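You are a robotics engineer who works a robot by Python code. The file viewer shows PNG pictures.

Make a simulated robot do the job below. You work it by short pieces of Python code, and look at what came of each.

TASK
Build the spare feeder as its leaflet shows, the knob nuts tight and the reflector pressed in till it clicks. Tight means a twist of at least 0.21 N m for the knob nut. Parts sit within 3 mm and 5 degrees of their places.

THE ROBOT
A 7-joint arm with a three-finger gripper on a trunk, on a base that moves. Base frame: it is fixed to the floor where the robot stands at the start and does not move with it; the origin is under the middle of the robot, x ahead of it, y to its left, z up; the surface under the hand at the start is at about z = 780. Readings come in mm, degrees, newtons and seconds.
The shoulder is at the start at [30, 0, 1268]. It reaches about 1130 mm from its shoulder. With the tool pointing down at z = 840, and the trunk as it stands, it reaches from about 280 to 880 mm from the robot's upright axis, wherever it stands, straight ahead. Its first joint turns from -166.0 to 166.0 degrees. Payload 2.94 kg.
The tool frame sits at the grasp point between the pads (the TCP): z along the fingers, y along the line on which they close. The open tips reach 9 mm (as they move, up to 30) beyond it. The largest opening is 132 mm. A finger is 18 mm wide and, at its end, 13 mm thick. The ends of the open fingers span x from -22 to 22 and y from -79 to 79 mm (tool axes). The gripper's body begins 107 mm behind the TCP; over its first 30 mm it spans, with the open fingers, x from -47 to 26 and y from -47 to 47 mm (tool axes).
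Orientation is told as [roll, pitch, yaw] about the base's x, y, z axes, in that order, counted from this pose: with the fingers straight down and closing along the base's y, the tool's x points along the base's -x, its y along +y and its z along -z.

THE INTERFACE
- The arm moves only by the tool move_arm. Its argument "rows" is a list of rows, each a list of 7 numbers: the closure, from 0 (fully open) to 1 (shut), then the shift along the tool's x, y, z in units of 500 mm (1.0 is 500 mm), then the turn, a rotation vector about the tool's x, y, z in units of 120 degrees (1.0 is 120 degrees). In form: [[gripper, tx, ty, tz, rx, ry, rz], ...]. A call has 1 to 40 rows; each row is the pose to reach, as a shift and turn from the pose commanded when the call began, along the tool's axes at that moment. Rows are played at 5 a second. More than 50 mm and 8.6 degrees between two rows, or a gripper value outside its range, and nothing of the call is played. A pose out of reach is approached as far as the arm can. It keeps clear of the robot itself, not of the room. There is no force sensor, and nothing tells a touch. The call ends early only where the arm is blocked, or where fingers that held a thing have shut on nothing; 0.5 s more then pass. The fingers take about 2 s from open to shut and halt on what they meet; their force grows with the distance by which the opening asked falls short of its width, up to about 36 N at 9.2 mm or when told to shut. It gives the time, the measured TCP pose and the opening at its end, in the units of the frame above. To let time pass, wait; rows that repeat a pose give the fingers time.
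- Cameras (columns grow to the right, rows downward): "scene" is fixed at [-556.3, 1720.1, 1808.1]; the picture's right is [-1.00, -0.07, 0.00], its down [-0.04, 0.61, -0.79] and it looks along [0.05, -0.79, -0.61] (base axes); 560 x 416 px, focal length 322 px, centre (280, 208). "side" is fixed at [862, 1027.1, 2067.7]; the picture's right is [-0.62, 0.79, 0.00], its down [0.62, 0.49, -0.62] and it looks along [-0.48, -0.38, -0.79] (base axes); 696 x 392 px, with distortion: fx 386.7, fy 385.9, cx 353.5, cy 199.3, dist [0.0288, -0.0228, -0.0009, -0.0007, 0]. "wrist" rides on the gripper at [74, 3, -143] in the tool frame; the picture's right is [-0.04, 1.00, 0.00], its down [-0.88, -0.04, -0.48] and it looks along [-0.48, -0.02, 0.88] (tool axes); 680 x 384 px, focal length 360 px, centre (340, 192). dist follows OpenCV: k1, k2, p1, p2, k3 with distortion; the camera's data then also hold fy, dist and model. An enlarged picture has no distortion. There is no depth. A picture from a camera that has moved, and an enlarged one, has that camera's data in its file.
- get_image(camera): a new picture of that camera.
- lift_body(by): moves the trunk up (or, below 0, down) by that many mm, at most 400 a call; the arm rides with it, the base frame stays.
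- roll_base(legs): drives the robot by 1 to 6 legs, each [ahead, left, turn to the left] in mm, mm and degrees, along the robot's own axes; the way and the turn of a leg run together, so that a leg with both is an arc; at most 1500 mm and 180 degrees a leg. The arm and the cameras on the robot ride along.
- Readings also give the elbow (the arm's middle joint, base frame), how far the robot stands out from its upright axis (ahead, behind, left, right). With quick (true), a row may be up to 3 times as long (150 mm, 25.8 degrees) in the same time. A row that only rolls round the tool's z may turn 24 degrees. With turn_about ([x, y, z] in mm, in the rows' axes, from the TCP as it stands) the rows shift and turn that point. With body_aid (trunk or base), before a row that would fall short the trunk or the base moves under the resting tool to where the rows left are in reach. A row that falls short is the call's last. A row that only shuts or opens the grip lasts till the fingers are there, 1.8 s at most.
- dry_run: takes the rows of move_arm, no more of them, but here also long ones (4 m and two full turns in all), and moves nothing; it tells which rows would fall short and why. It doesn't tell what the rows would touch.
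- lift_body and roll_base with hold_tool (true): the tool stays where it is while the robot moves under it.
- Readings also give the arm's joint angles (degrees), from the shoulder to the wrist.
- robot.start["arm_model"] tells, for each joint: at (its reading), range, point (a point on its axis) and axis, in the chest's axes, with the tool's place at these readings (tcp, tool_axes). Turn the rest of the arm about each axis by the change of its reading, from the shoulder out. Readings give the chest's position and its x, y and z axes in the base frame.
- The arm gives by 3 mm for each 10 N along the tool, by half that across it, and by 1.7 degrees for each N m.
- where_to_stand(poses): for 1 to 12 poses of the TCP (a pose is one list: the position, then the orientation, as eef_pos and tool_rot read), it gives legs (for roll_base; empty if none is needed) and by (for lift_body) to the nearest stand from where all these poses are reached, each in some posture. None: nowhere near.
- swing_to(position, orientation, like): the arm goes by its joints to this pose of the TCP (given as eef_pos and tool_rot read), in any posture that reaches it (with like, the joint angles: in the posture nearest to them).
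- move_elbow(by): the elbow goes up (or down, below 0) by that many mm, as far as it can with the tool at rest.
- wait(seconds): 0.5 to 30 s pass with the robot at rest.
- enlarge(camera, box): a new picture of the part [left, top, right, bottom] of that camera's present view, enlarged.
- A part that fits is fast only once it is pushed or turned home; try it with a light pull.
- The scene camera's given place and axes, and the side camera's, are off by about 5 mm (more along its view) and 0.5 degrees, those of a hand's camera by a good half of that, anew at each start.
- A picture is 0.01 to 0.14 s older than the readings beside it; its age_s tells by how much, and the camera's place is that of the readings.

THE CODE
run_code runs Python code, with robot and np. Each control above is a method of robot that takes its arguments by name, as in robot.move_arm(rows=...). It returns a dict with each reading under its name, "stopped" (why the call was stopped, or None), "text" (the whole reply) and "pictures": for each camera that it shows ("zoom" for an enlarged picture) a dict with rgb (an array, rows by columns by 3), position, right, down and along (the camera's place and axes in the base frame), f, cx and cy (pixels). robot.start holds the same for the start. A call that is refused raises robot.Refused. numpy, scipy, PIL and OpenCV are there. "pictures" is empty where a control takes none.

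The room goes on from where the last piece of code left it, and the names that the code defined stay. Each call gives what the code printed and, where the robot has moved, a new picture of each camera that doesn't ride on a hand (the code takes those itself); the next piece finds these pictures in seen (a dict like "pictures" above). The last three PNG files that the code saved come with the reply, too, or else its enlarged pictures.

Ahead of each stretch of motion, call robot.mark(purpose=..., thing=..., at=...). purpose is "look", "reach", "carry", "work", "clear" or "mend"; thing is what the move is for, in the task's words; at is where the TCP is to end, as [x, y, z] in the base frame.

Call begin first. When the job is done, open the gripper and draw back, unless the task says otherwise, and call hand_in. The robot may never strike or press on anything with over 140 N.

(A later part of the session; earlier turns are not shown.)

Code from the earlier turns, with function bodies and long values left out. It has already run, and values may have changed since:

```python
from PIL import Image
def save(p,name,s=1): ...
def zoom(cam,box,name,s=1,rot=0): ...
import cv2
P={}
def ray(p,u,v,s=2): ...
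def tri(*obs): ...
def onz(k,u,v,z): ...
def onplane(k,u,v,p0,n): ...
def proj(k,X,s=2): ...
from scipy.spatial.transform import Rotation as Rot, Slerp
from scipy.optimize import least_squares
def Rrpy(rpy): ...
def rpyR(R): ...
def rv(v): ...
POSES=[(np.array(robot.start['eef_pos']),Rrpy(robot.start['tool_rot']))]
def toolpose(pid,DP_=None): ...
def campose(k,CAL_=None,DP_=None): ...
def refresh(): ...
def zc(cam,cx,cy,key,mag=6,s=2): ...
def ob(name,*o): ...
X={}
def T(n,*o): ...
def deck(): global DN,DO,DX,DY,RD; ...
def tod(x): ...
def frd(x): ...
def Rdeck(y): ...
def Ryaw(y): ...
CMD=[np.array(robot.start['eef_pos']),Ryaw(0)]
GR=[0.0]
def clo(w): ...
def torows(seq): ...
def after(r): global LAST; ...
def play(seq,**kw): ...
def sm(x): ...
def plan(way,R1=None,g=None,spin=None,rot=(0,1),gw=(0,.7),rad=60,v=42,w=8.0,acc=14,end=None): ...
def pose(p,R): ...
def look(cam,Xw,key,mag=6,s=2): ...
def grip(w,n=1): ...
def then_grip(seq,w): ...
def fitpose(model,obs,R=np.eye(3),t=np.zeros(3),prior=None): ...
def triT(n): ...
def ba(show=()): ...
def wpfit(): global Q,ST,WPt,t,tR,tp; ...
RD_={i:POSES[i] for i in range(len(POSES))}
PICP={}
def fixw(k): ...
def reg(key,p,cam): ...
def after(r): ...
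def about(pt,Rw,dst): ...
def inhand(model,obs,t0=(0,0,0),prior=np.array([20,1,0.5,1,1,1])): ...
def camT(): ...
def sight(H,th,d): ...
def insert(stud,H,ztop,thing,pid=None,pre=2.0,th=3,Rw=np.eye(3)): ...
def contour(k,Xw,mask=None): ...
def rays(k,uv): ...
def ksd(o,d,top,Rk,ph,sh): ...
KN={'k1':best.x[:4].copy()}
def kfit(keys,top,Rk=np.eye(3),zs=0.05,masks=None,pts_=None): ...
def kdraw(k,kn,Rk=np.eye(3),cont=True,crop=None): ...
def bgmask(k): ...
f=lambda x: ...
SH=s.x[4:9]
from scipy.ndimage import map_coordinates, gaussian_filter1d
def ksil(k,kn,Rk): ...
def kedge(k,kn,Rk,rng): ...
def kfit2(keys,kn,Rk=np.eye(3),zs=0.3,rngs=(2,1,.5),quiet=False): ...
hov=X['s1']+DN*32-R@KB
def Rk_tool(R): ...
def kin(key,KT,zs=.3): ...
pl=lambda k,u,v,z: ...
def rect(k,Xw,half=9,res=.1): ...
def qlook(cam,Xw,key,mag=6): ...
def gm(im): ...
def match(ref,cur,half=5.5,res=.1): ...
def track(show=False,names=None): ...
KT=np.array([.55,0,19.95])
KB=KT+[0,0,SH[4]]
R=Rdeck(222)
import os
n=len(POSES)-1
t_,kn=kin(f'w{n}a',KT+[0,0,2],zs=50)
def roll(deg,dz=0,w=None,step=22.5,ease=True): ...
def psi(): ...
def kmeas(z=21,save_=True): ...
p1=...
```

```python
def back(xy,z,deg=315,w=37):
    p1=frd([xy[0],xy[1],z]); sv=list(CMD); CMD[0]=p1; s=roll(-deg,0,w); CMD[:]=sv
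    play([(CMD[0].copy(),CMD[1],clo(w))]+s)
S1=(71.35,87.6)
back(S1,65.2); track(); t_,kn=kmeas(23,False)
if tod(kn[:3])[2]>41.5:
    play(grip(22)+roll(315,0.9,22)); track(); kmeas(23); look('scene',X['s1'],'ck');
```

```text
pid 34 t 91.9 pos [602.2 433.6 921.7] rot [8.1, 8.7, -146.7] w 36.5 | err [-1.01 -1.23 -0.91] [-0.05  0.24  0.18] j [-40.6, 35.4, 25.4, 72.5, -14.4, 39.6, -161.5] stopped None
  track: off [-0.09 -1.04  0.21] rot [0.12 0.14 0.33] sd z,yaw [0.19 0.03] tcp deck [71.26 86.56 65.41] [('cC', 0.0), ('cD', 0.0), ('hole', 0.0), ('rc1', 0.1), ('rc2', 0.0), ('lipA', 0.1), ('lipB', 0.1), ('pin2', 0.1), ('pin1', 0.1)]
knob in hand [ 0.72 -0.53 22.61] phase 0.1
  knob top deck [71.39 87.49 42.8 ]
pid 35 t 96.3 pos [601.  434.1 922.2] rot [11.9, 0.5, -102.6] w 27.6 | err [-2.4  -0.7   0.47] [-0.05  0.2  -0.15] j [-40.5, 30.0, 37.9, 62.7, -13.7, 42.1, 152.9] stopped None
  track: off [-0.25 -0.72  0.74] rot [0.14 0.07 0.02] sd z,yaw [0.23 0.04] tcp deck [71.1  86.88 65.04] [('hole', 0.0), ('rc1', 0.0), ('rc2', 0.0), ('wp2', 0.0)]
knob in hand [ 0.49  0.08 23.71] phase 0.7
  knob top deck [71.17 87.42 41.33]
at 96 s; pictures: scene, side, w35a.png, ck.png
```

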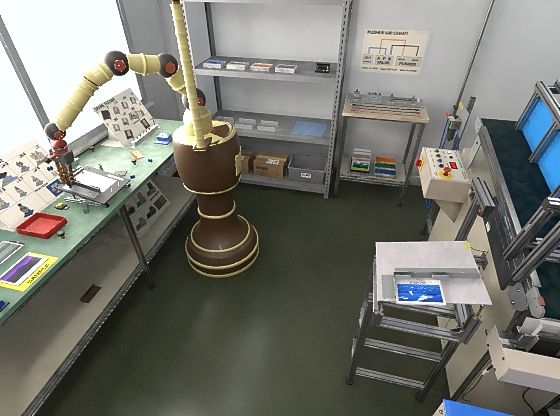

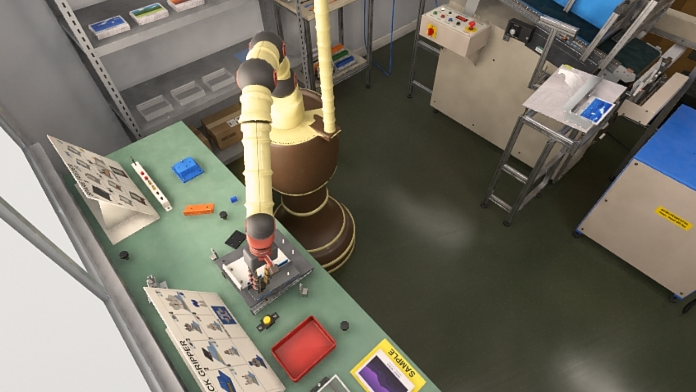

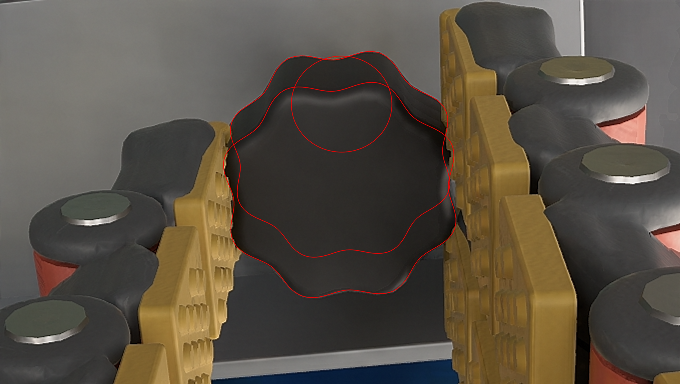

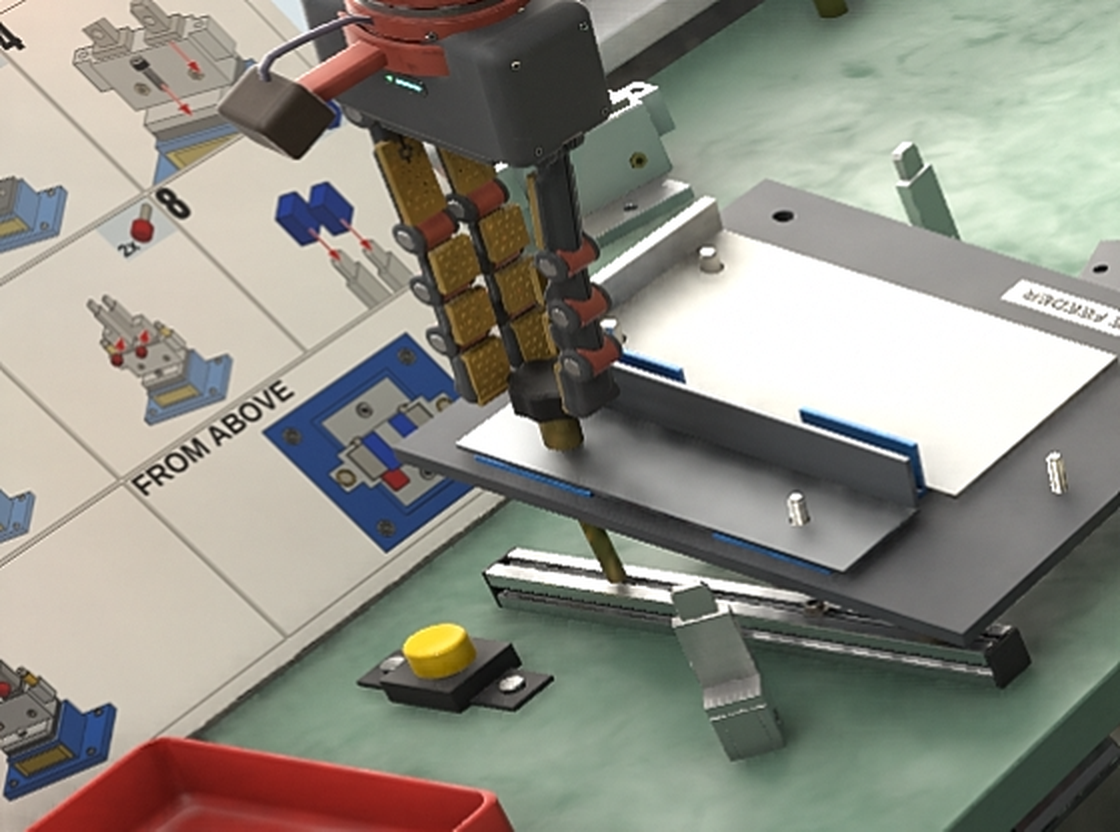

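```python
def tstate(z=24):
    o,r=track(); t_,kn=kmeas(z,False); n=len(POSES)-1
    lagr=[Rot.from_matrix(R_@CMD[1].T).as_rotvec(degrees=True)@DN for R_ in(RD_[n][1],PICP[n][1])]
    ph=(kn[3]-22.5+22.5)%45-22.5; print('  psi',round(psi()),'lag cam',round(r[2],2),'lag readings',np.round(lagr,2),'j7+psi',round((LAST['joint angles'][6]+psi())%360,1),'slip',round(ph,1)); return r[2],ph
S1=(71.4,88.1)
back(S1,65.0); lag,ph0=tstate()
TOT=630
for i,d in enumerate([190,125]):
    play((grip(22) if i==0 else [])+roll(d,d/360,22,step=24,ease=False)); TOT+=d; print('total',TOT); lag,ph=tstate()
    if lag>0.5 or abs(ph-ph0)>2: break
look('scene',X['s1'],'ck');
```

```text
pid 36 t 100.4 pos [603.1 435.8 923.3] rot [8.2, 8.7, -147.0] w 37.3 | err [-0.28  0.49  0.87] [-0.14  0.19 -0.13] j [-40.6, 36.1, 24.3, 72.8, -14.6, 39.8, -161.3] stopped None
  track: off [ 0.83 -0.19  0.76] rot [0.06 0.04 0.24] sd z,yaw [0.19 0.03] tcp deck [72.23 87.91 65.76] [('cC', 0.1), ('cD', 0.1), ('hole', 0.0), ('rc1', 0.1), ('rc2', 0.1), ('lipA', 0.1), ('lipB', 0.2), ('pin2', 0.0), ('pin1', 0.1)]
knob in hand [-0.91 -0.24 23.67] phase 0.4
  knob top deck [71.38 87.5  42.09]
  psi -138 lag cam 0.24 lag readings [-0.1   0.15] j7+psi 60.7 slip 0.4
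pid 37 t 103.4 pos [602.4 434.3 922. ] rot [-6.7, -10.2, 22.8] w 27.1 | err [-1.09 -0.99  0.09] [-0.18 -0.06 -0.31] j [-40.7, 32.7, 31.8, 67.5, -14.5, 40.9, 29.0] stopped None
total 820
  track: off [-1.11 -1.34  0.85] rot [ 0.01 -0.01 -0.02] sd z,yaw [0.3  0.12] tcp deck [70.29 86.76 65.32] [('cC', 0.2), ('rc1', 0.3), ('lipA', 0.0), ('lipB', 5.8)]
knob in hand [-1.02  0.1  23.67] phase 0.2
  knob top deck [71.11 87.39 41.65]
  psi 32 lag cam -0.02 lag readings [-0.27 -0.28] j7+psi 61.0 slip 0.2
pid 38 t 105.0 pos [603.8 434.6 922.3] rot [11.8, 0.3, -102.5] w 27.1 | err [ 0.24 -0.68  0.73] [-0.22  0.34 -0.05] j [-40.6, 30.7, 36.8, 63.2, -13.7, 42.2, 152.7] stopped None
total 945
  track: off [-0.19  0.44  0.86] rot [0.05 0.13 0.27] sd z,yaw [0.23 0.04] tcp deck [71.21 88.54 64.98] [('hole', 0.1), ('rc1', 0.1), ('rc2', 0.0), ('wp2', 0.1)]
knob in hand [-1.17  0.11 24.32] phase 0.2
  knob top deck [71.21 87.39 40.66]
  psi -93 lag cam 0.27 lag readings [0.01 0.08] j7+psi 59.7 slip 0.2
at 105 s; pictures: scene, side, ck.png
```

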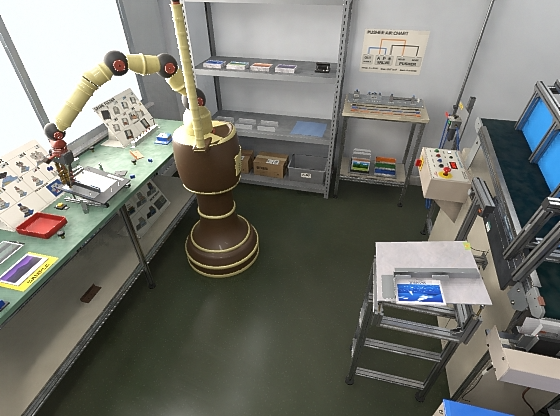

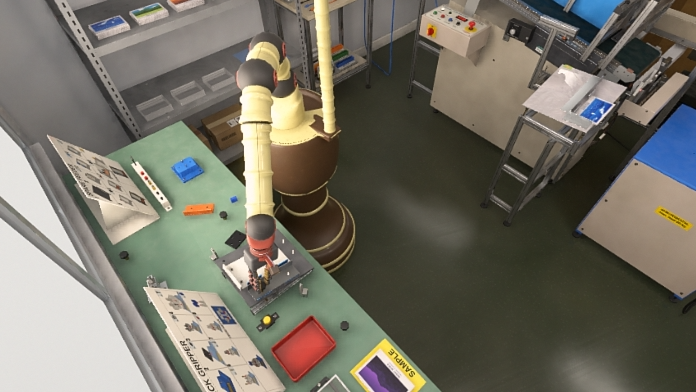

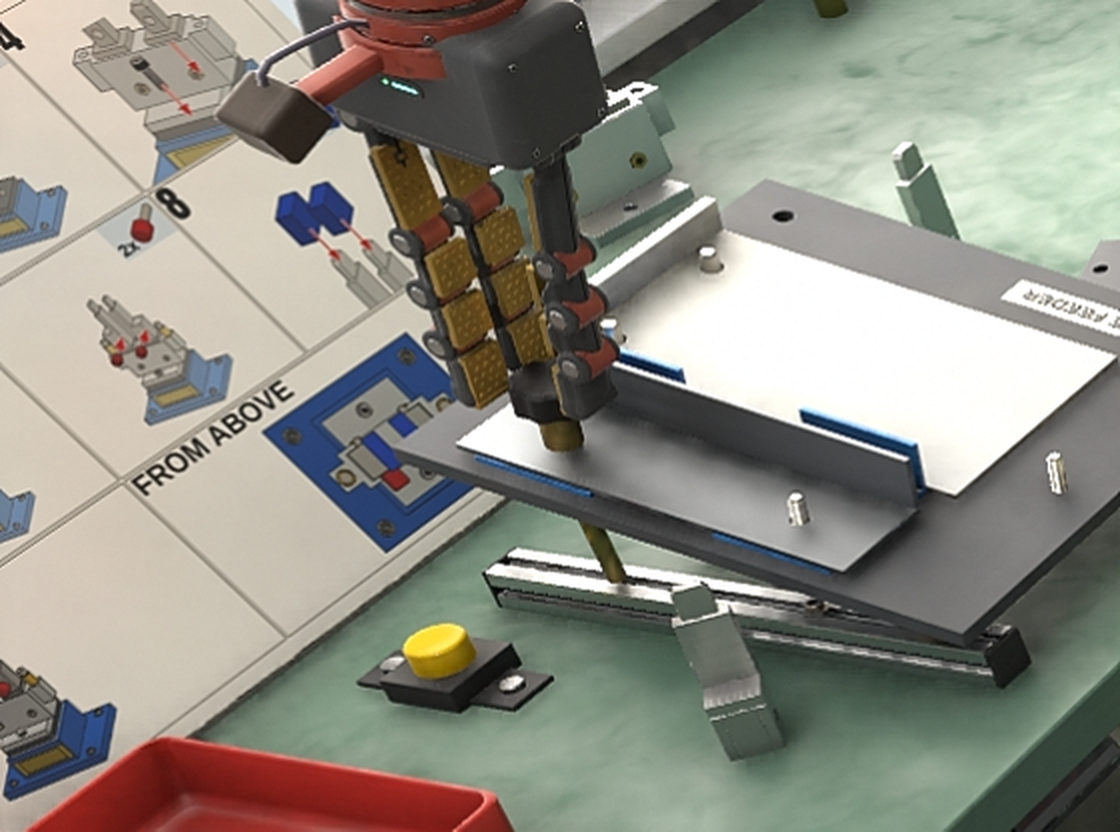

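```python
S1=(71.0,87.9)
back(S1,64.4); lag,ph0=tstate()
for i,d in enumerate([105,70,70,70]):
    play((grip(22) if i==0 else [])+roll(d,d/500,22,step=24,ease=False)); TOT+=d; print('total',TOT); lag,ph=tstate(25)
    if lag>0.55 or abs(ph-ph0)>1.5: break
look('scene',X['s1'],'ck'); kmeas(25);
```

```text
pid 39 t 109.3 pos [602.6 435.9 921.7] rot [8.1, 8.7, -146.7] w 37.2 | err [-0.49  0.74 -0.05] [-0.05  0.24  0.18] j [-40.7, 36.3, 23.8, 73.3, -14.5, 39.5, -161.4] stopped None
  track: off [-0.56 -0.34  0.61] rot [0.06 0.08 0.38] sd z,yaw [0.25 0.03] tcp deck [70.44 87.56 65.01] [('cC', 0.1), ('cD', 0.0), ('hole', 0.0), ('rc1', 0.1), ('rc2', 0.8), ('lipA', 0.1), ('lipB', 0.1), ('pin2', 0.1), ('pin1', 0.0)]
knob in hand [ 0.64  0.72 24.02] phase 0.2
  knob top deck [71.36 87.48 40.99]
  psi -138 lag cam 0.38 lag readings [0.2 0.3] j7+psi 60.6 slip 0.2
pid 40 t 111.6 pos [603.  435.7 922.3] rot [-10.7, 5.5, 106.9] w 27.2 | err [-0.13  0.55  0.75] [-0.03  0.09 -0.08] j [-40.6, 34.4, 27.9, 70.4, -14.4, 40.0, -56.3] stopped None
total 1050
  track: off [0.2  0.01 0.66] rot [ 0.03 -0.03 -0.01] sd z,yaw [0.29 0.06] tcp deck [71.2  87.91 64.85] [('cC', 0.5), ('cB', 0.1), ('rc1', 0.1), ('rc2', 0.3), ('lipB', 0.1)]
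knob in hand [ 0.55  0.14 23.93] phase 0.8
  knob top deck [71.34 87.37 40.92]
  psi 117 lag cam -0.01 lag readings [-0.07  0.01] j7+psi 60.7 slip 0.8
pid 41 t 112.9 pos [603.3 436.4 921.7] rot [-8.9, -8.4, 38.1] w 27.2 | err [0.14 1.26 0.29] [ 0.16 -0.15 -0.03] j [-40.6, 32.9, 30.9, 68.6, -14.4, 40.1, 13.8] stopped None
total 1120
  track: off [ 0.6  -0.41  0.9 ] rot [-0.   -0.01 -0.  ] sd z,yaw [0.55 0.22] tcp deck [71.6  87.49 64.95] [('rc1', 0.0), ('lipB', 0.0)]
knob in hand [ 0.41  0.11 24.14] phase 1.0
  knob top deck [71.25 87.26 40.81]
  psi 47 lag cam -0.0 lag readings [-0.07 -0.16] j7+psi 60.8 slip 1.0
pid 42 t 114.0 pos [603.2 434.2 921.3] rot [4.7, -11.3, -32.9] w 27.2 | err [ 0.01 -0.94  0.02] [-0.13 -0.11  0.06] j [-40.6, 31.8, 33.7, 66.2, -14.4, 41.1, 83.4] stopped None
total 1190
  track: off [ 1.28 -1.18  0.08] rot [-0.   -0.02  0.11] sd z,yaw [0.94 0.22] tcp deck [72.28 86.72 63.99] [('cD', 0.0), ('hole', 0.1), ('lipA', 0.0)]
knob in hand [-1.18 -0.05 29.31] phase 1.3
  knob top deck [73.35 86.22 34.68]
  psi -23 lag cam 0.11 lag readings [0.08 0.09] j7+psi 60.4 slip 1.3
pid 43 t 115.0 pos [602.6 433.7 921.6] rot [12.0, 0.3, -102.7] w 27.2 | err [-0.62 -1.43  0.46] [-0.26  0.14 -0.25] j [-40.7, 30.9, 36.4, 63.6, -14.1, 42.1, 153.3] stopped None
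total 1260
  track: off [-0.09 -0.56  1.19] rot [-0.01 -0.02  0.07] sd z,yaw [0.23 0.05] tcp deck [70.91 87.34 64.96] [('hole', 0.1), ('rc1', 0.2), ('rc2', 0.6), ('wp2', 0.0)]
knob in hand [ 0.2   0.09 24.81] phase 1.0
  knob top deck [71.02 87.53 40.15]
  psi -93 lag cam 0.07 lag readings [-0.19 -0.19] j7+psi 60.3 slip 1.0
knob in hand [ 0.19  0.08 24.84] phase 1.1
  knob top deck [71.01 87.52 40.13]
at 115 s; pictures: scene, side, ck.png, w43a.png
```

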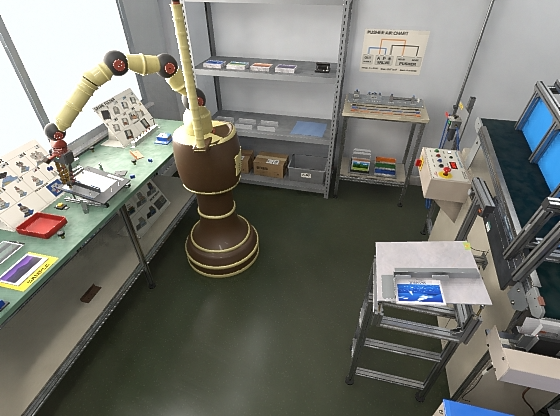

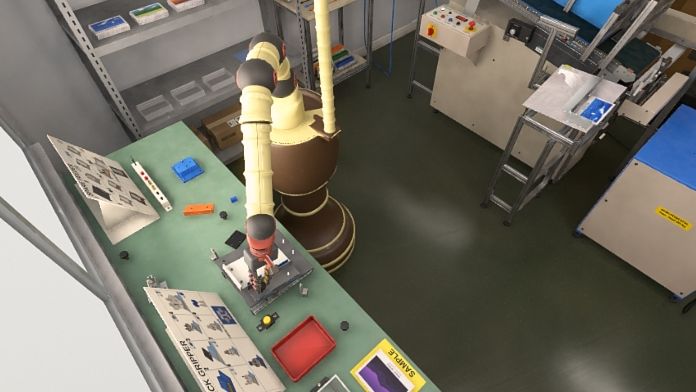

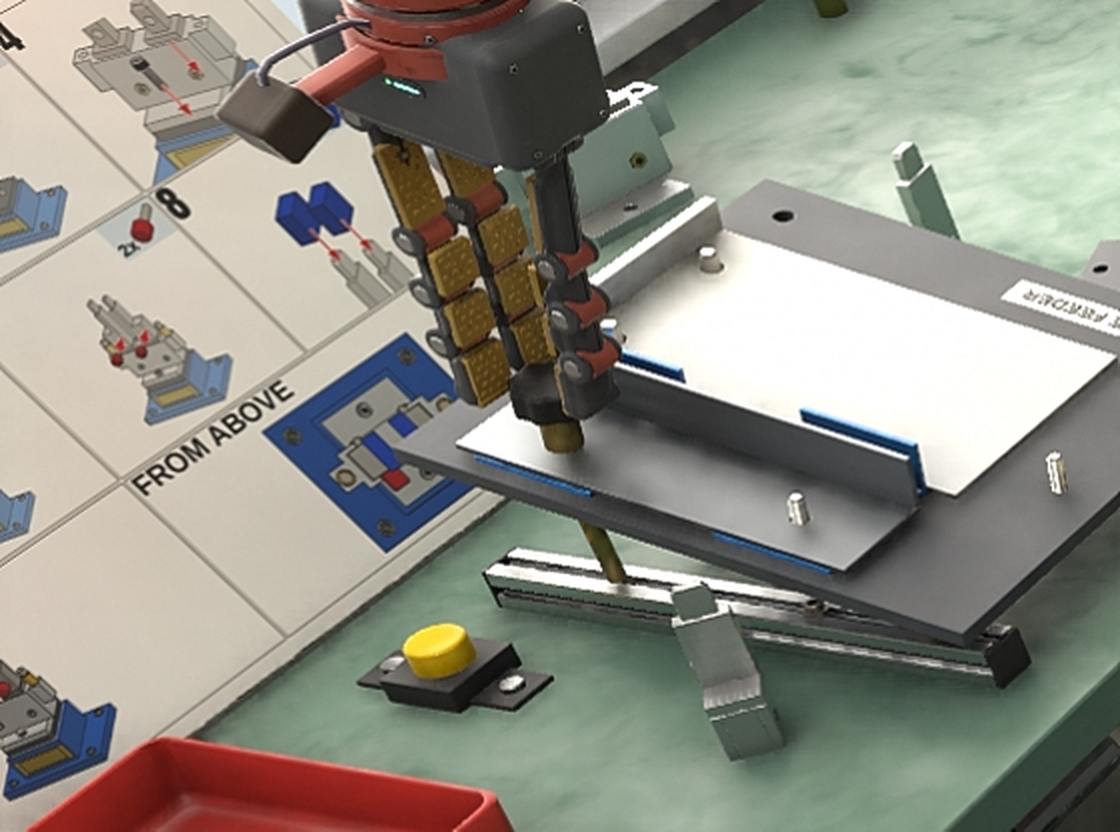

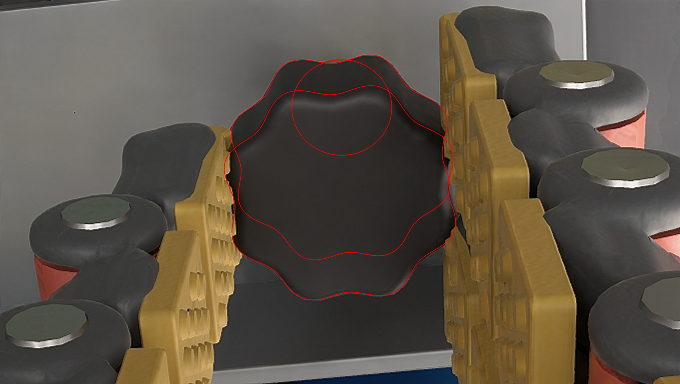

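```python
S1=(71.2,88.0)
back(S1,63.8); lag,ph0=tstate(24.5)
for i,d in enumerate([65,65,65,60,60]):
    play((grip(22) if i==0 else [])+roll(d,d/700,22,step=24,ease=False)); TOT+=d; print('total',TOT); lag,ph=tstate(24.5)
    if lag>0.45 or abs(ph-ph0)>1.8: break
look('scene',X['s1'],'ck'); kmeas(24.5);
```

```text
pid 44 t 119.1 pos [602.8 433.9 921.9] rot [8.1, 8.9, -146.8] w 37.4 | err [-0.62 -1.3   0.69] [0.06 0.07 0.08] j [-40.6, 36.4, 23.6, 73.5, -14.7, 39.3, -161.1] stopped None
  track: off [ 0.43 -1.06  0.37] rot [ 0.09 -0.02  0.23] sd z,yaw [0.26 0.04] tcp deck [71.63 86.94 64.17] [('cC', 0.1), ('cD', 0.1), ('hole', 0.0), ('rc1', 0.3), ('rc2', 1.1), ('lipA', 0.0), ('lipB', 0.1), ('pin2', 0.0), ('pin1', 0.1)]
knob in hand [-0.   -0.44 24.35] phase 1.1
  knob top deck [71.34 87.3  39.82]
  psi -138 lag cam 0.23 lag readings [0.07 0.17] j7+psi 60.9 slip 1.1
pid 45 t 120.7 pos [603.1 435.3 921.4] rot [-4.8, 11.3, 147.1] w 27.2 | err [-0.34  0.1   0.28] [-0.05 -0.16  0.08] j [-40.7, 35.4, 26.1, 71.7, -14.8, 39.7, -96.1] stopped None
total 1325
  track: off [ 1.62 -0.43  0.99] rot [ 0.03 -0.1   0.11] sd z,yaw [0.4  0.05] tcp deck [72.82 87.57 64.7 ] [('rc1', 0.1), ('wp2', 0.0), ('pin2', 1.1)]
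knob in hand [-0.3   0.15 24.15] phase 1.2
  knob top deck [72.53 87.56 40.55]
  psi 157 lag cam 0.11 lag readings [0.08 0.08] j7+psi 60.9 slip 1.2
pid 46 t 121.7 pos [603.1 434.9 921.4] rot [-12.2, 0.5, 82.3] w 27.2 | err [-0.36 -0.3   0.37] [-0.06 -0.11 -0.14] j [-40.7, 34.1, 28.7, 70.0, -14.8, 40.0, -30.9] stopped None
total 1390
  track: off [ 1.24 -2.69 -0.06] rot [-0.    0.06 -0.02] sd z,yaw [1.2  0.37] tcp deck [72.44 85.31 63.56] [('cB', 1.3), ('rc2', 0.1)]
knob in hand [-0.52  0.12 24.61] phase 1.3
  knob top deck [72.27 85.82 38.95]
  psi 92 lag cam -0.02 lag readings [-0.13 -0.12] j7+psi 61.1 slip 1.3
pid 47 t 122.7 pos [602.8 434.8 921.3] rot [-5.7, -10.7, 18.3] w 27.2 | err [-0.68 -0.39  0.36] [-0.11  0.01  0.26] j [-40.6, 33.0, 31.2, 67.9, -14.5, 40.6, 33.3] stopped None
total 1455
  track: off [-0.1  -0.71  0.59] rot [-0.01  0.02  0.39] sd z,yaw [0.32 0.14] tcp deck [71.1  87.29 64.11] [('cC', 0.3), ('rc1', 0.9), ('lipA', 0.0)]
knob in hand [-0.48  0.11 24.45] phase 2.1
  knob top deck [71.46 87.6  39.66]
  psi 27 lag cam 0.39 lag readings [0.28 0.3 ] j7+psi 60.3 slip 2.1
pid 48 t 123.9 pos [603.2 434.1 921.5] rot [6.5, -9.8, -42.9] w 27.2 | err [-0.3  -1.09  0.65] [0.14 0.33 0.17] j [-40.5, 31.9, 33.7, 66.0, -13.6, 41.2, 92.5] stopped None
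total 1515
  track: off [ 0.49 -0.14  0.37] rot [-0.01 -0.    0.13] sd z,yaw [1.27 0.43] tcp deck [71.69 87.86 63.81] [('hole', 0.0)]
knob in hand [-1.8  -0.21 30.28] phase 8.3
  knob top deck [73.09 86.7  33.52]
  psi -33 lag cam 0.13 lag readings [0.15 0.29] j7+psi 59.5 slip 8.3
knob in hand [-1.87 -0.23 30.44] phase 8.2
  knob top deck [73.14 86.65 33.37]
at 124 s; pictures: scene, side, ck.png, w48a.png
```

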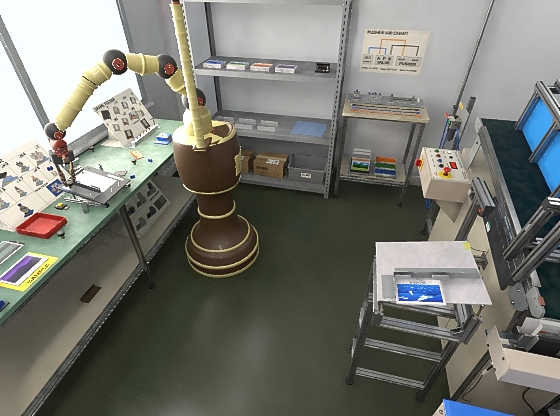

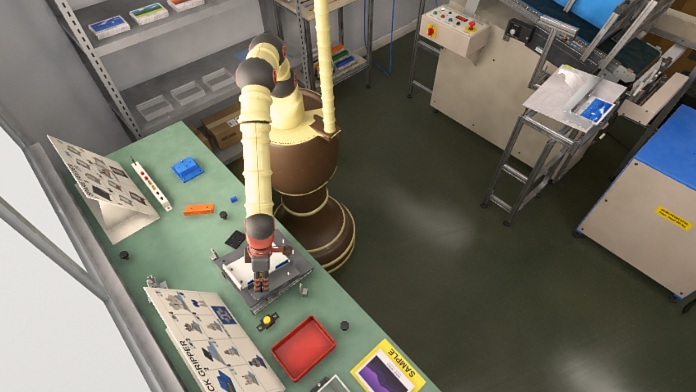

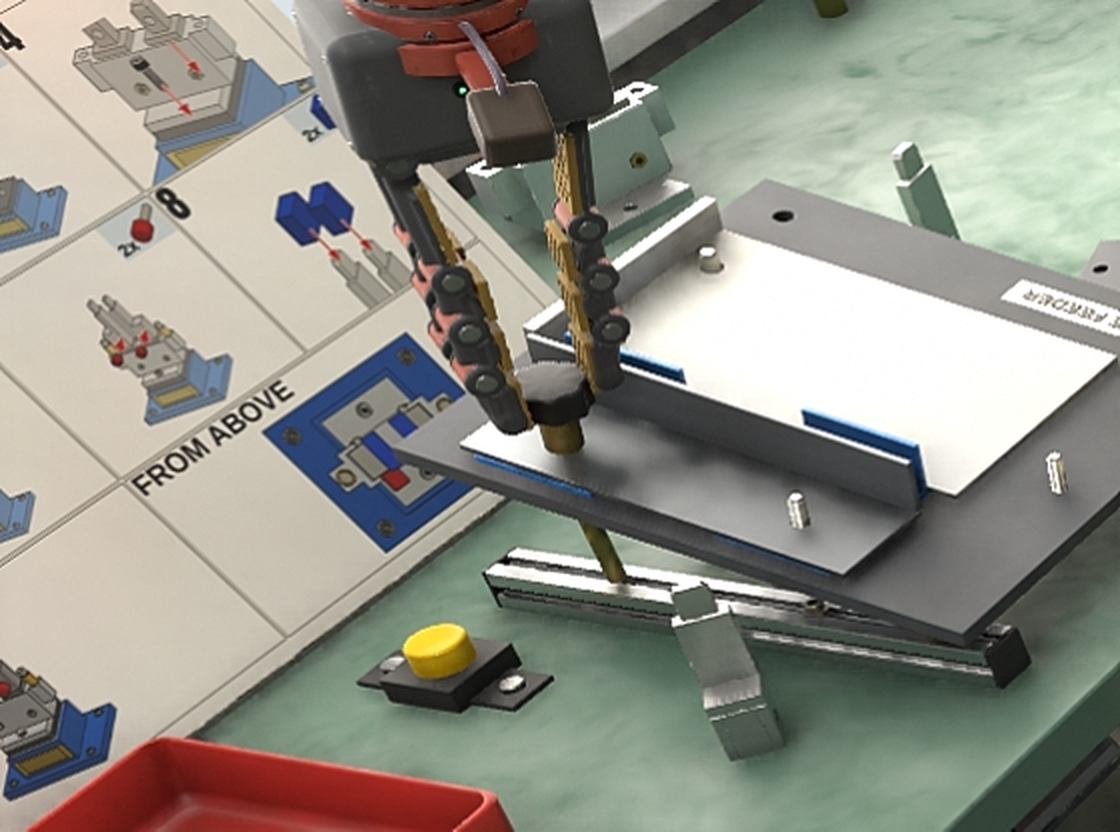

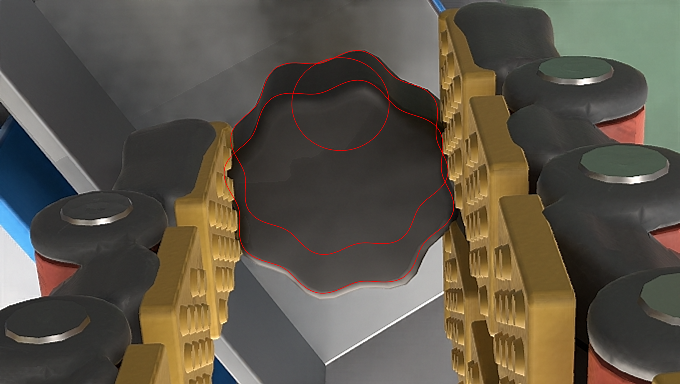

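```python
def kph(z=24.3):
    n=len(POSES)-1; qlook('wrist',CMD[0]+CMD[1]@[0,0,z],f'w{n}a',4); k=f'w{n}a'; p,R=toolpose(n); Rk=Rk_tool(R)
    g=gm(np.asarray(P[k]['rgb']))**2; best=[]
    for ph in np.arange(0,45,3.):
        c,nn=ksil(k,np.r_[p+R@[0,0,z],ph],Rk); sc=max(map_coordinates(np.minimum(g,60),[c[:,1]/2-.5+dy,c[:,0]/2-.5+dx],order=1).mean() for dy in range(-10,11) for dx in(-4,-2,0,2,4)); best.append((sc,ph))
    kn=kfit2([k],np.r_[p+R@[0,0,z],max(best)[1]],Rk,.05,quiet=True); ph=(kn[3])%45-22.5
    Image.fromarray(kdraw(k,kn,Rk,cont=False)[::2,::2]).save(k+'.png')
    lagr=[Rot.from_matrix(R_@CMD[1].T).as_rotvec(degrees=True)@DN for R_ in(RD_[n][1],PICP[n][1])]
    print('  psi',round(psi(),1),'phase in hand',round(ph,1),'abs',round((ph+psi())%45,1),'lag readings',np.round(lagr,2),'w',LAST['width']); return ph
kph()
play(grip(0)+roll(30,0,0,step=10,ease=False)); TOT+=30
kph(); track(); n=len(POSES)-1; zc('wrist',340,192,f'w{n}',1);
```

```text
psi -33.0 phase in hand 8.2 abs 20.2 lag readings [0.15 0.29] w 27.2
pid 49 t 125.8 pos [602.9 434.4 921.7] rot [10.6, -5.7, -72.6] w 26.7 | err [-0.6  -0.79  0.85] [-0.25  0.12  0.41] j [-40.7, 31.6, 34.9, 64.8, -14.3, 41.8, 122.9] stopped None
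  psi -63.0 phase in hand -21.3 abs 5.7 lag readings [0.46 0.44] w 26.7
  track: off [-0.11 -0.24  1.88] rot [-0.06 -0.03  0.6 ] sd z,yaw [0.39 0.11] tcp deck [71.09 87.76 65.31] [('cD', 0.0), ('hole', 0.0), ('lb1', 0.1), ('wp2', 0.1), ('lipA', 0.0)]
at 126 s; pictures: scene, side, w48a.png, w49a.png, w49.png
```

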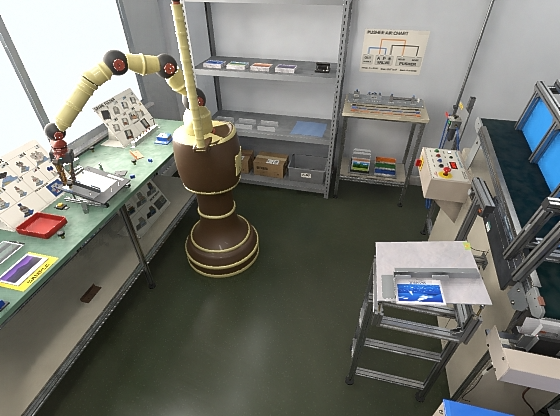

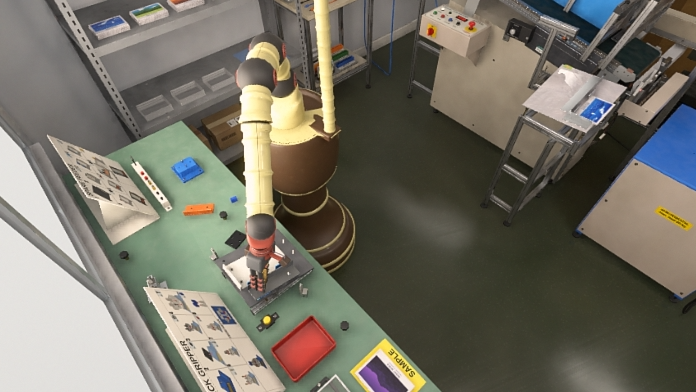

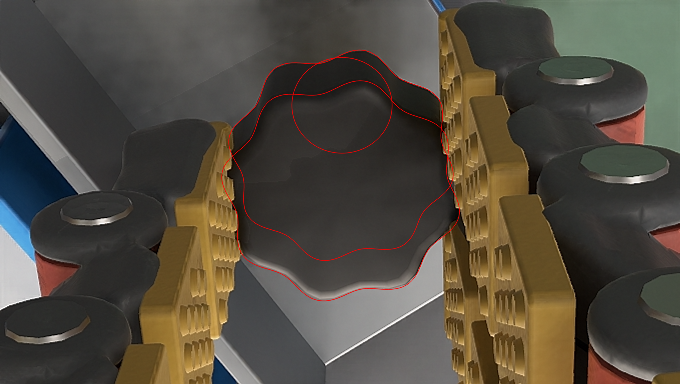

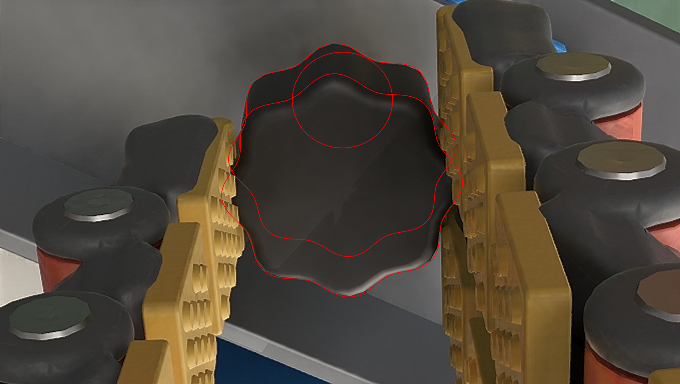

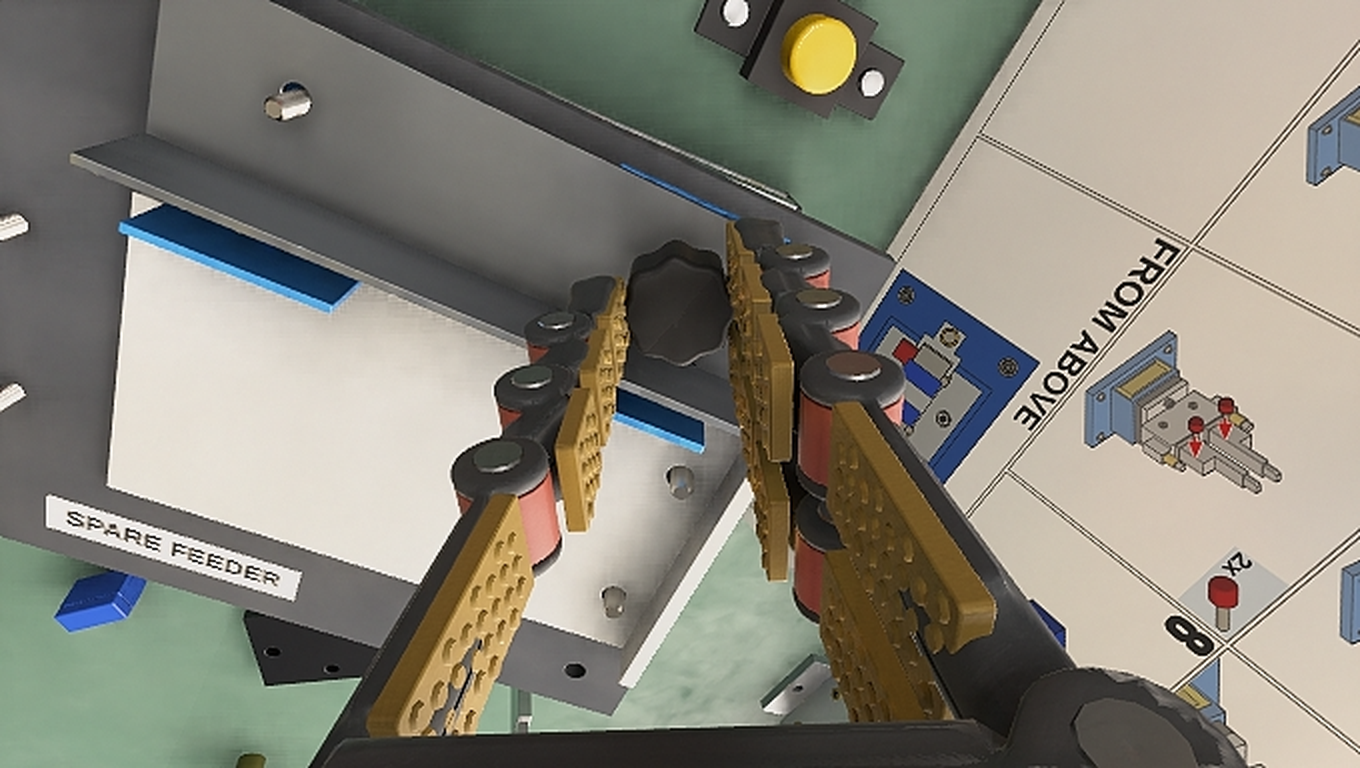

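```python
def feats(k):
    g=cv2.cvtColor(np.asarray(P[k]['rgb']).astype('uint8'),cv2.COLOR_RGB2GRAY); return g
def springback(ka,kb):
    """twist of the hand about the deck normal between two full wrist pictures (deck features only)"""
    a,b=feats(ka),feats(kb); b=np.clip(b*(a.mean()/b.mean()),0,255).astype('uint8')
    m=np.zeros(a.shape,'uint8'); poly=proj(ka,np.array([frd([x,y,0]) for x,y in[(-133,-117),(133,-117),(133,117),(-133,117)]]),1); cv2.fillPoly(m,[poly.astype('int32')],255)
    cv2.fillPoly(m,[np.array([(130,384),(200,225),(225,140),(290,95),(420,95),(480,170),(520,290),(640,345),(640,384)])],0)
    p0=cv2.goodFeaturesToTrack(a,120,0.02,5,mask=m); p1,st,_=cv2.calcOpticalFlowPyrLK(a,b,p0,None,winSize=(13,13)); p0=(p0[st>0]+.5)*2;p1=(p1[st>0]+.5)*2
    W=np.array([onplane(ka,u,v,DO+DN*6,DN) for u,v in p0]); c=CMD[0]
    f=lambda x:np.r_[((proj(ka,(W-c-x[:3])@rv(x[3:])+c)-p1)/.4).ravel(),(RD.T@x[3:])[:2]/.15]
    s=least_squares(f,np.zeros(6),loss='soft_l1'); print('  change: shift',RD.T@s.x[:3],'rot',RD.T@s.x[3:],'n',len(W),'-> twist N m',round(-(RD.T@s.x[3:])[2]/1.7,2))
robot.mark(purpose='clear',thing='first knob nut',at=list(CMD[0]))
play(grip(44)); n=len(POSES)-1
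kph(); track(); zc('wrist',340,192,f'w{n}',1); springback('w49','w50'); os.remove(f'w{n}.png'); kmeas(24,False);
```

```text
pid 50 t 126.9 pos [604.1 435.7 922.2] rot [10.7, -5.4, -73.2] w 43.6 | err [0.6  0.51 1.35] [ 0.06  0.11 -0.18] j [-40.6, 31.4, 34.9, 64.9, -13.9, 41.4, 123.1] stopped None
  psi -63.0 phase in hand -20.8 abs 6.2 lag readings [-0.19 -0.2 ] w 43.6
  track: off [-0.45  1.13  0.94] rot [0.08 0.03 0.07] sd z,yaw [0.4  0.12] tcp deck [70.75 89.13 64.38] [('cD', 0.1), ('hole', 0.0), ('lb1', 0.1), ('wp2', 0.1), ('lipA', 0.1)]
  change: shift [ 0.31  0.95 -0.53] rot [ 0.36  0.23 -0.67] n 112 -> twist N m 0.4
knob in hand [-1.26 -0.38 25.32] phase 24.2
  knob top deck [70.97 87.87 39.06]
at 127 s; pictures: scene, side, w50a.png
```

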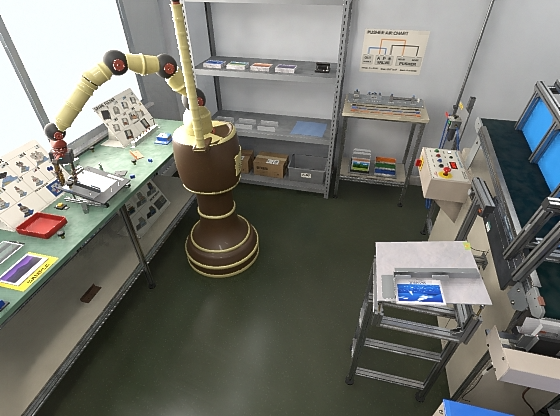

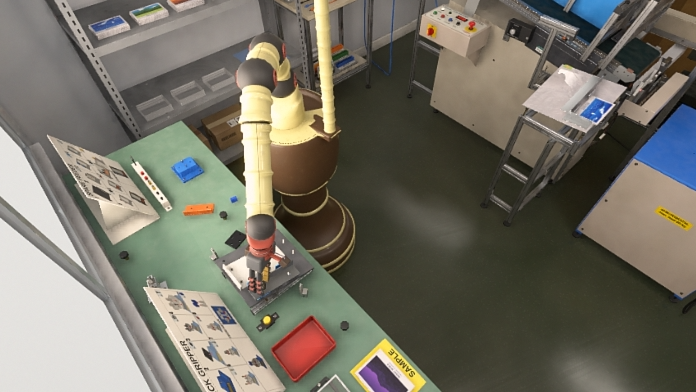

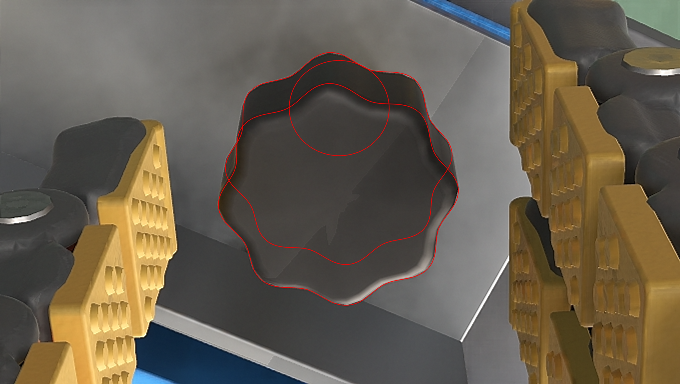

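```python
a=T('tray rim',('s4',785,460),('c4',497,437)); b=onz('s4',1045,757,a[2]); kn=KN['k4']; u=(b-a)/np.linalg.norm(b-a); print('gap to tray',np.cross(u,kn[:3]-a)[2])
yaw=kn[3]+22.5+45; h=np.array([kn[0]-.4,kn[1],858])
seq=plan([CMD[0]+DN*45,h+[0,-10,75],h],Ryaw(yaw),rot=(.06,.95),end=6,w=8.3); r=robot.dry_run(rows=torows(seq))['text']; print(len(seq),r)
assert r.startswith('every')
robot.mark(purpose='reach',thing='second knob nut',at=[kn[0],kn[1],834])
play(seq); n=len(POSES)-1
look('side',frd([0,40,0]),f's{n}a'); look('wrist',kn[:3],f'w{n}a',4); zc('wrist',340,192,f'w{n}',1,1)
kw=kfit2([f'w{n}a'],np.r_[h[:2],811.6,kn[3]],zs=2,rngs=(4,2,1,.5)); print(kw[:3]-CMD[0])
Image.fromarray(kdraw(f'w{n}a',kw,cont=False)[::2,::2]).save(f'w{n}a.png')
```

```text
tray rim [562.91 608.12 817.23] [1.2, 1.2]
gap to tray 58.46299500615994
25 every row is in reach
pid 51 t 132.2 pos [522.6 715.1 857.9] rot [0.3, 0.4, 84.6] w 43.6 | err [ 2.31  4.89 -0.1 ] [-0.37  0.34 -0.16] j [-55.4, 85.5, -0.9, 18.2, 0.1, 77.2, -29.3] stopped None
kfit [516.79 706.86 812.33  17.19] n 120 med 0.056
[ -3.5   -3.35 -45.67]
at 132 s; pictures: scene, side, s51a.png, w51.png, w51a.png
```

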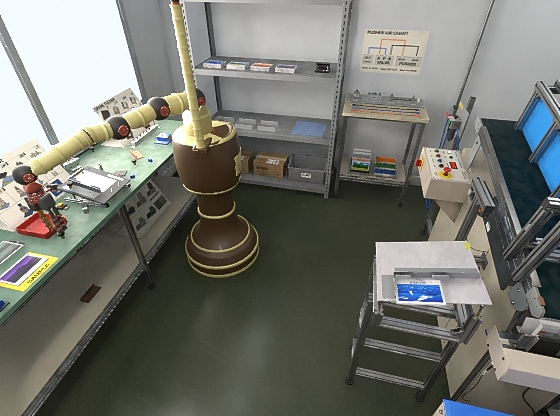

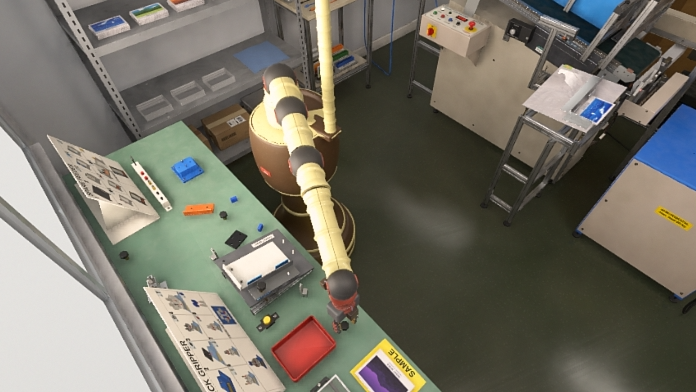

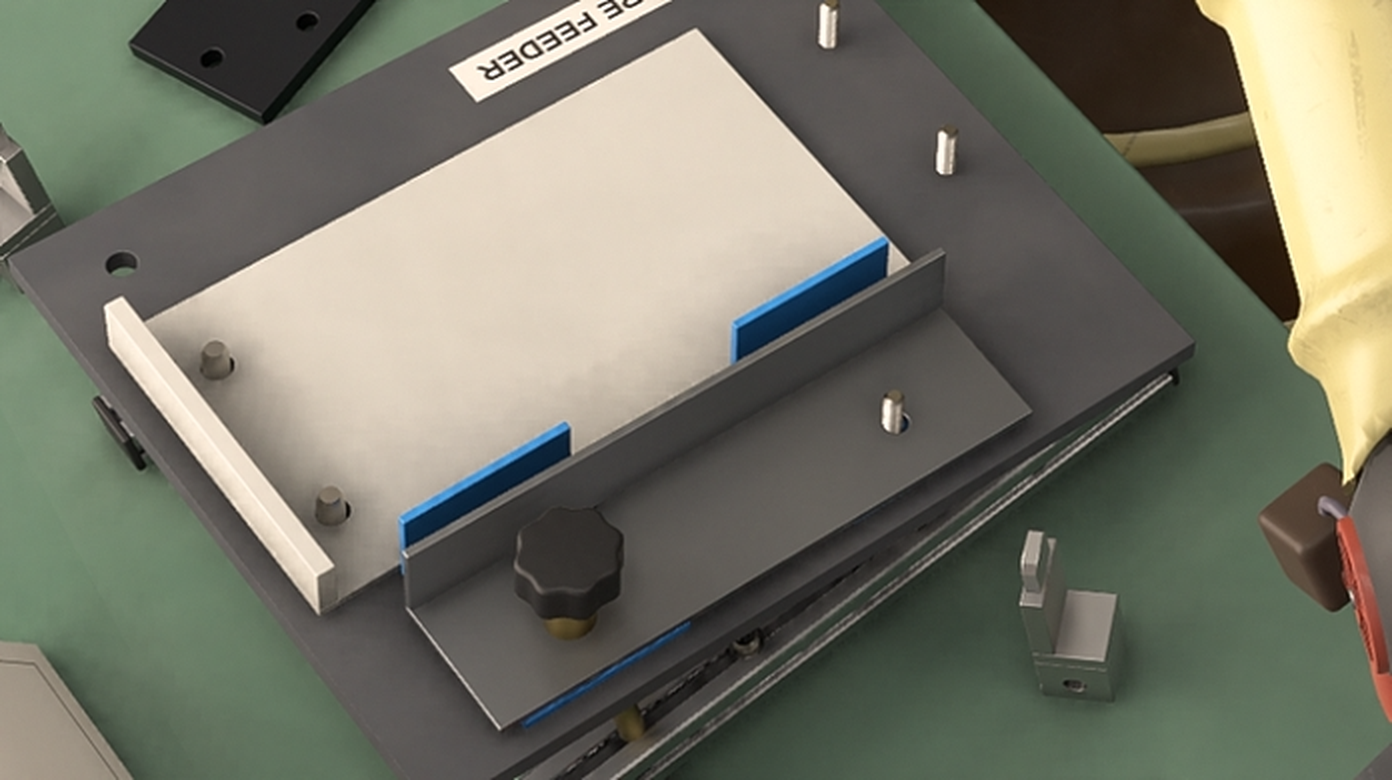

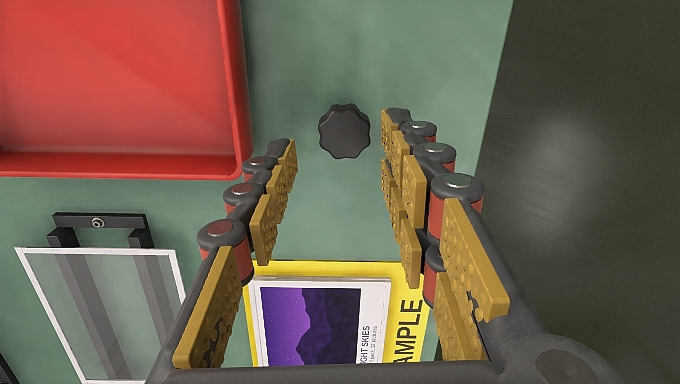

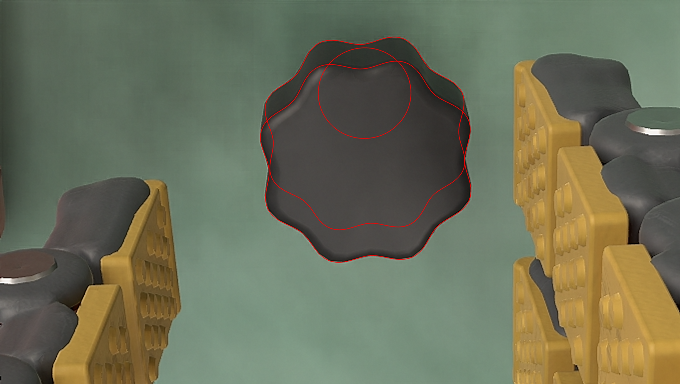

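```python
print(LAST['trunk travel left (down, up)'],LAST['chest position'],LAST['chest axes'],LAST['robot x, y, heading'],PICP[51][0]-CMD[0])
tgt=np.array([CMD[0][0]-1.8,CMD[0][1]-1.7,834.2])
seq=plan([tgt+[0,0,10],tgt],end=3,v=8,acc=5); r=robot.dry_run(rows=torows(seq))['text']; print(r); assert r.startswith('every')
play(seq); n=len(POSES)-1
look('wrist',CMD[0]-[0,0,22],f'w{n}a',4)
kw=kfit2([f'w{n}a'],np.r_[CMD[0][:2],811.6,kn[3]],zs=50,rngs=(4,2,1,.5)); print(kw[:3]-CMD[0],(kw[:3]-CMD[0])@CMD[1])
Image.fromarray(kdraw(f'w{n}a',kw,cont=False)[::2,::2]).save(f'w{n}a.png')
```

```text
[-252.0, 288.0] [5.9, 8.9, 1187.3] [[1.0, 0.0, -0.0048], [0.0, 1.0, -0.007], [0.0048, 0.007, 1.0]] [-0.9, 1.7, 0.2] [3.1  6.35 0.64]
every row is in reach
pid 52 t 133.6 pos [521.7 714.4 834.1] rot [0.4, 0.4, 84.6] w 43.6 | err [ 3.21  5.89 -0.1 ] [-0.36  0.44 -0.16] j [-55.4, 86.7, -0.3, 18.1, 0.1, 75.4, -29.3] stopped None
kfit [516.88 706.87 812.92  17.16] n 113 med 0.055
[ -1.61  -1.64 -21.28] [ 1.78  1.45 21.28]
at 134 s; pictures: scene, side, w52a.png
```

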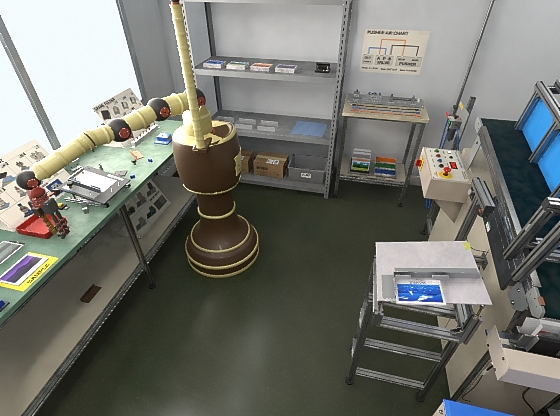

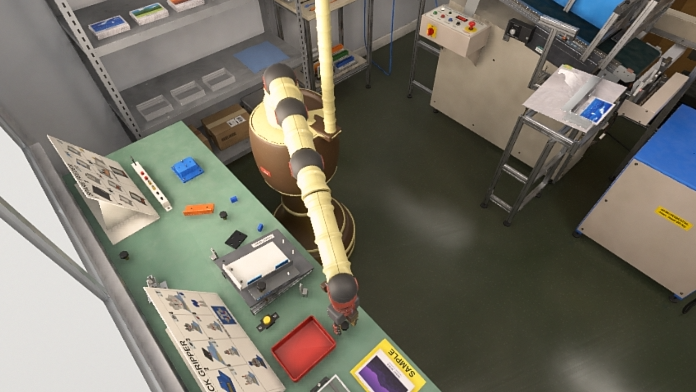

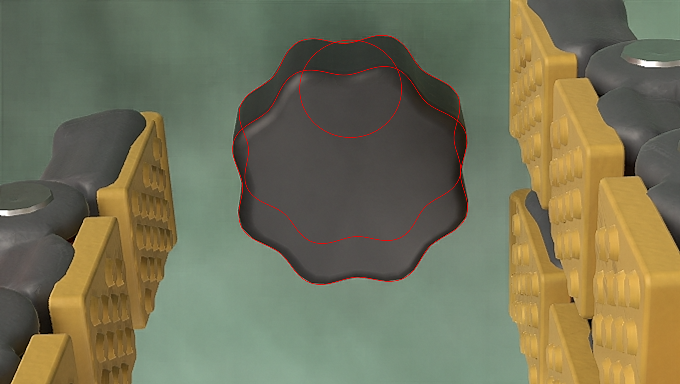

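```python
p1=CMD[0]+[-1.6,-1.6,0.9]; R1=rv([.35,-.35,0])@CMD[1]
play([(p1,R1,GR[0]),(p1,R1,1.0)]); KT,kn=kmeas(22.2,False)
assert abs(KT[0])<1.5 and 26<LAST['width']<30
KB=KT+[0,0,SH[4]]
R=Rdeck(235); hov=X['s2']+DN*32-R@KB
robot.mark(purpose='carry',thing='second knob nut',at=list(X['s2']-DN*10-R@KB))
seq=plan([CMD[0]+[-3,-5,110],hov+DN*35,hov],R,rot=(.06,.94),end=6,rad=70,w=8.3); r=robot.dry_run(rows=torows(seq))['text']; print(len(seq),r); assert r.startswith('every')
print(min(p[2]-56 for p,_,_ in seq if 480<p[1]<560))
play(seq); n=len(POSES)-1
look('wrist',CMD[0]+CMD[1]@KB,f'w{n}b',4); zc('wrist',340,192,f'w{n}',1); print(proj(f'w{n}b',X['s2'])); kmeas(22.2,False);
```

```text
pid 53 t 135.5 pos [517.  707.3 834.4] rot [-0.3, 0.0, 84.6] w 27.5 | err [ 0.11  0.39 -0.7 ] [-0.38  0.05 -0.16] j [-55.5, 78.8, 6.9, 23.5, -0.3, 70.1, -29.0] stopped None
knob in hand [-2.63 -0.07 22.33] phase 0.2
  knob top deck [-78.84 344.53 -14.75]
Traceback (most recent call last):
  File "code63", line 3, in <module>
    assert abs(KT[0])<1.5 and 26<LAST['width']<30
           ^^^^^^^^^^^^^^^^^^^^^^^^^^^^^^^^^^^^^^
AssertionError
at 136 s; pictures: scene, side, 474_zoom.png
```

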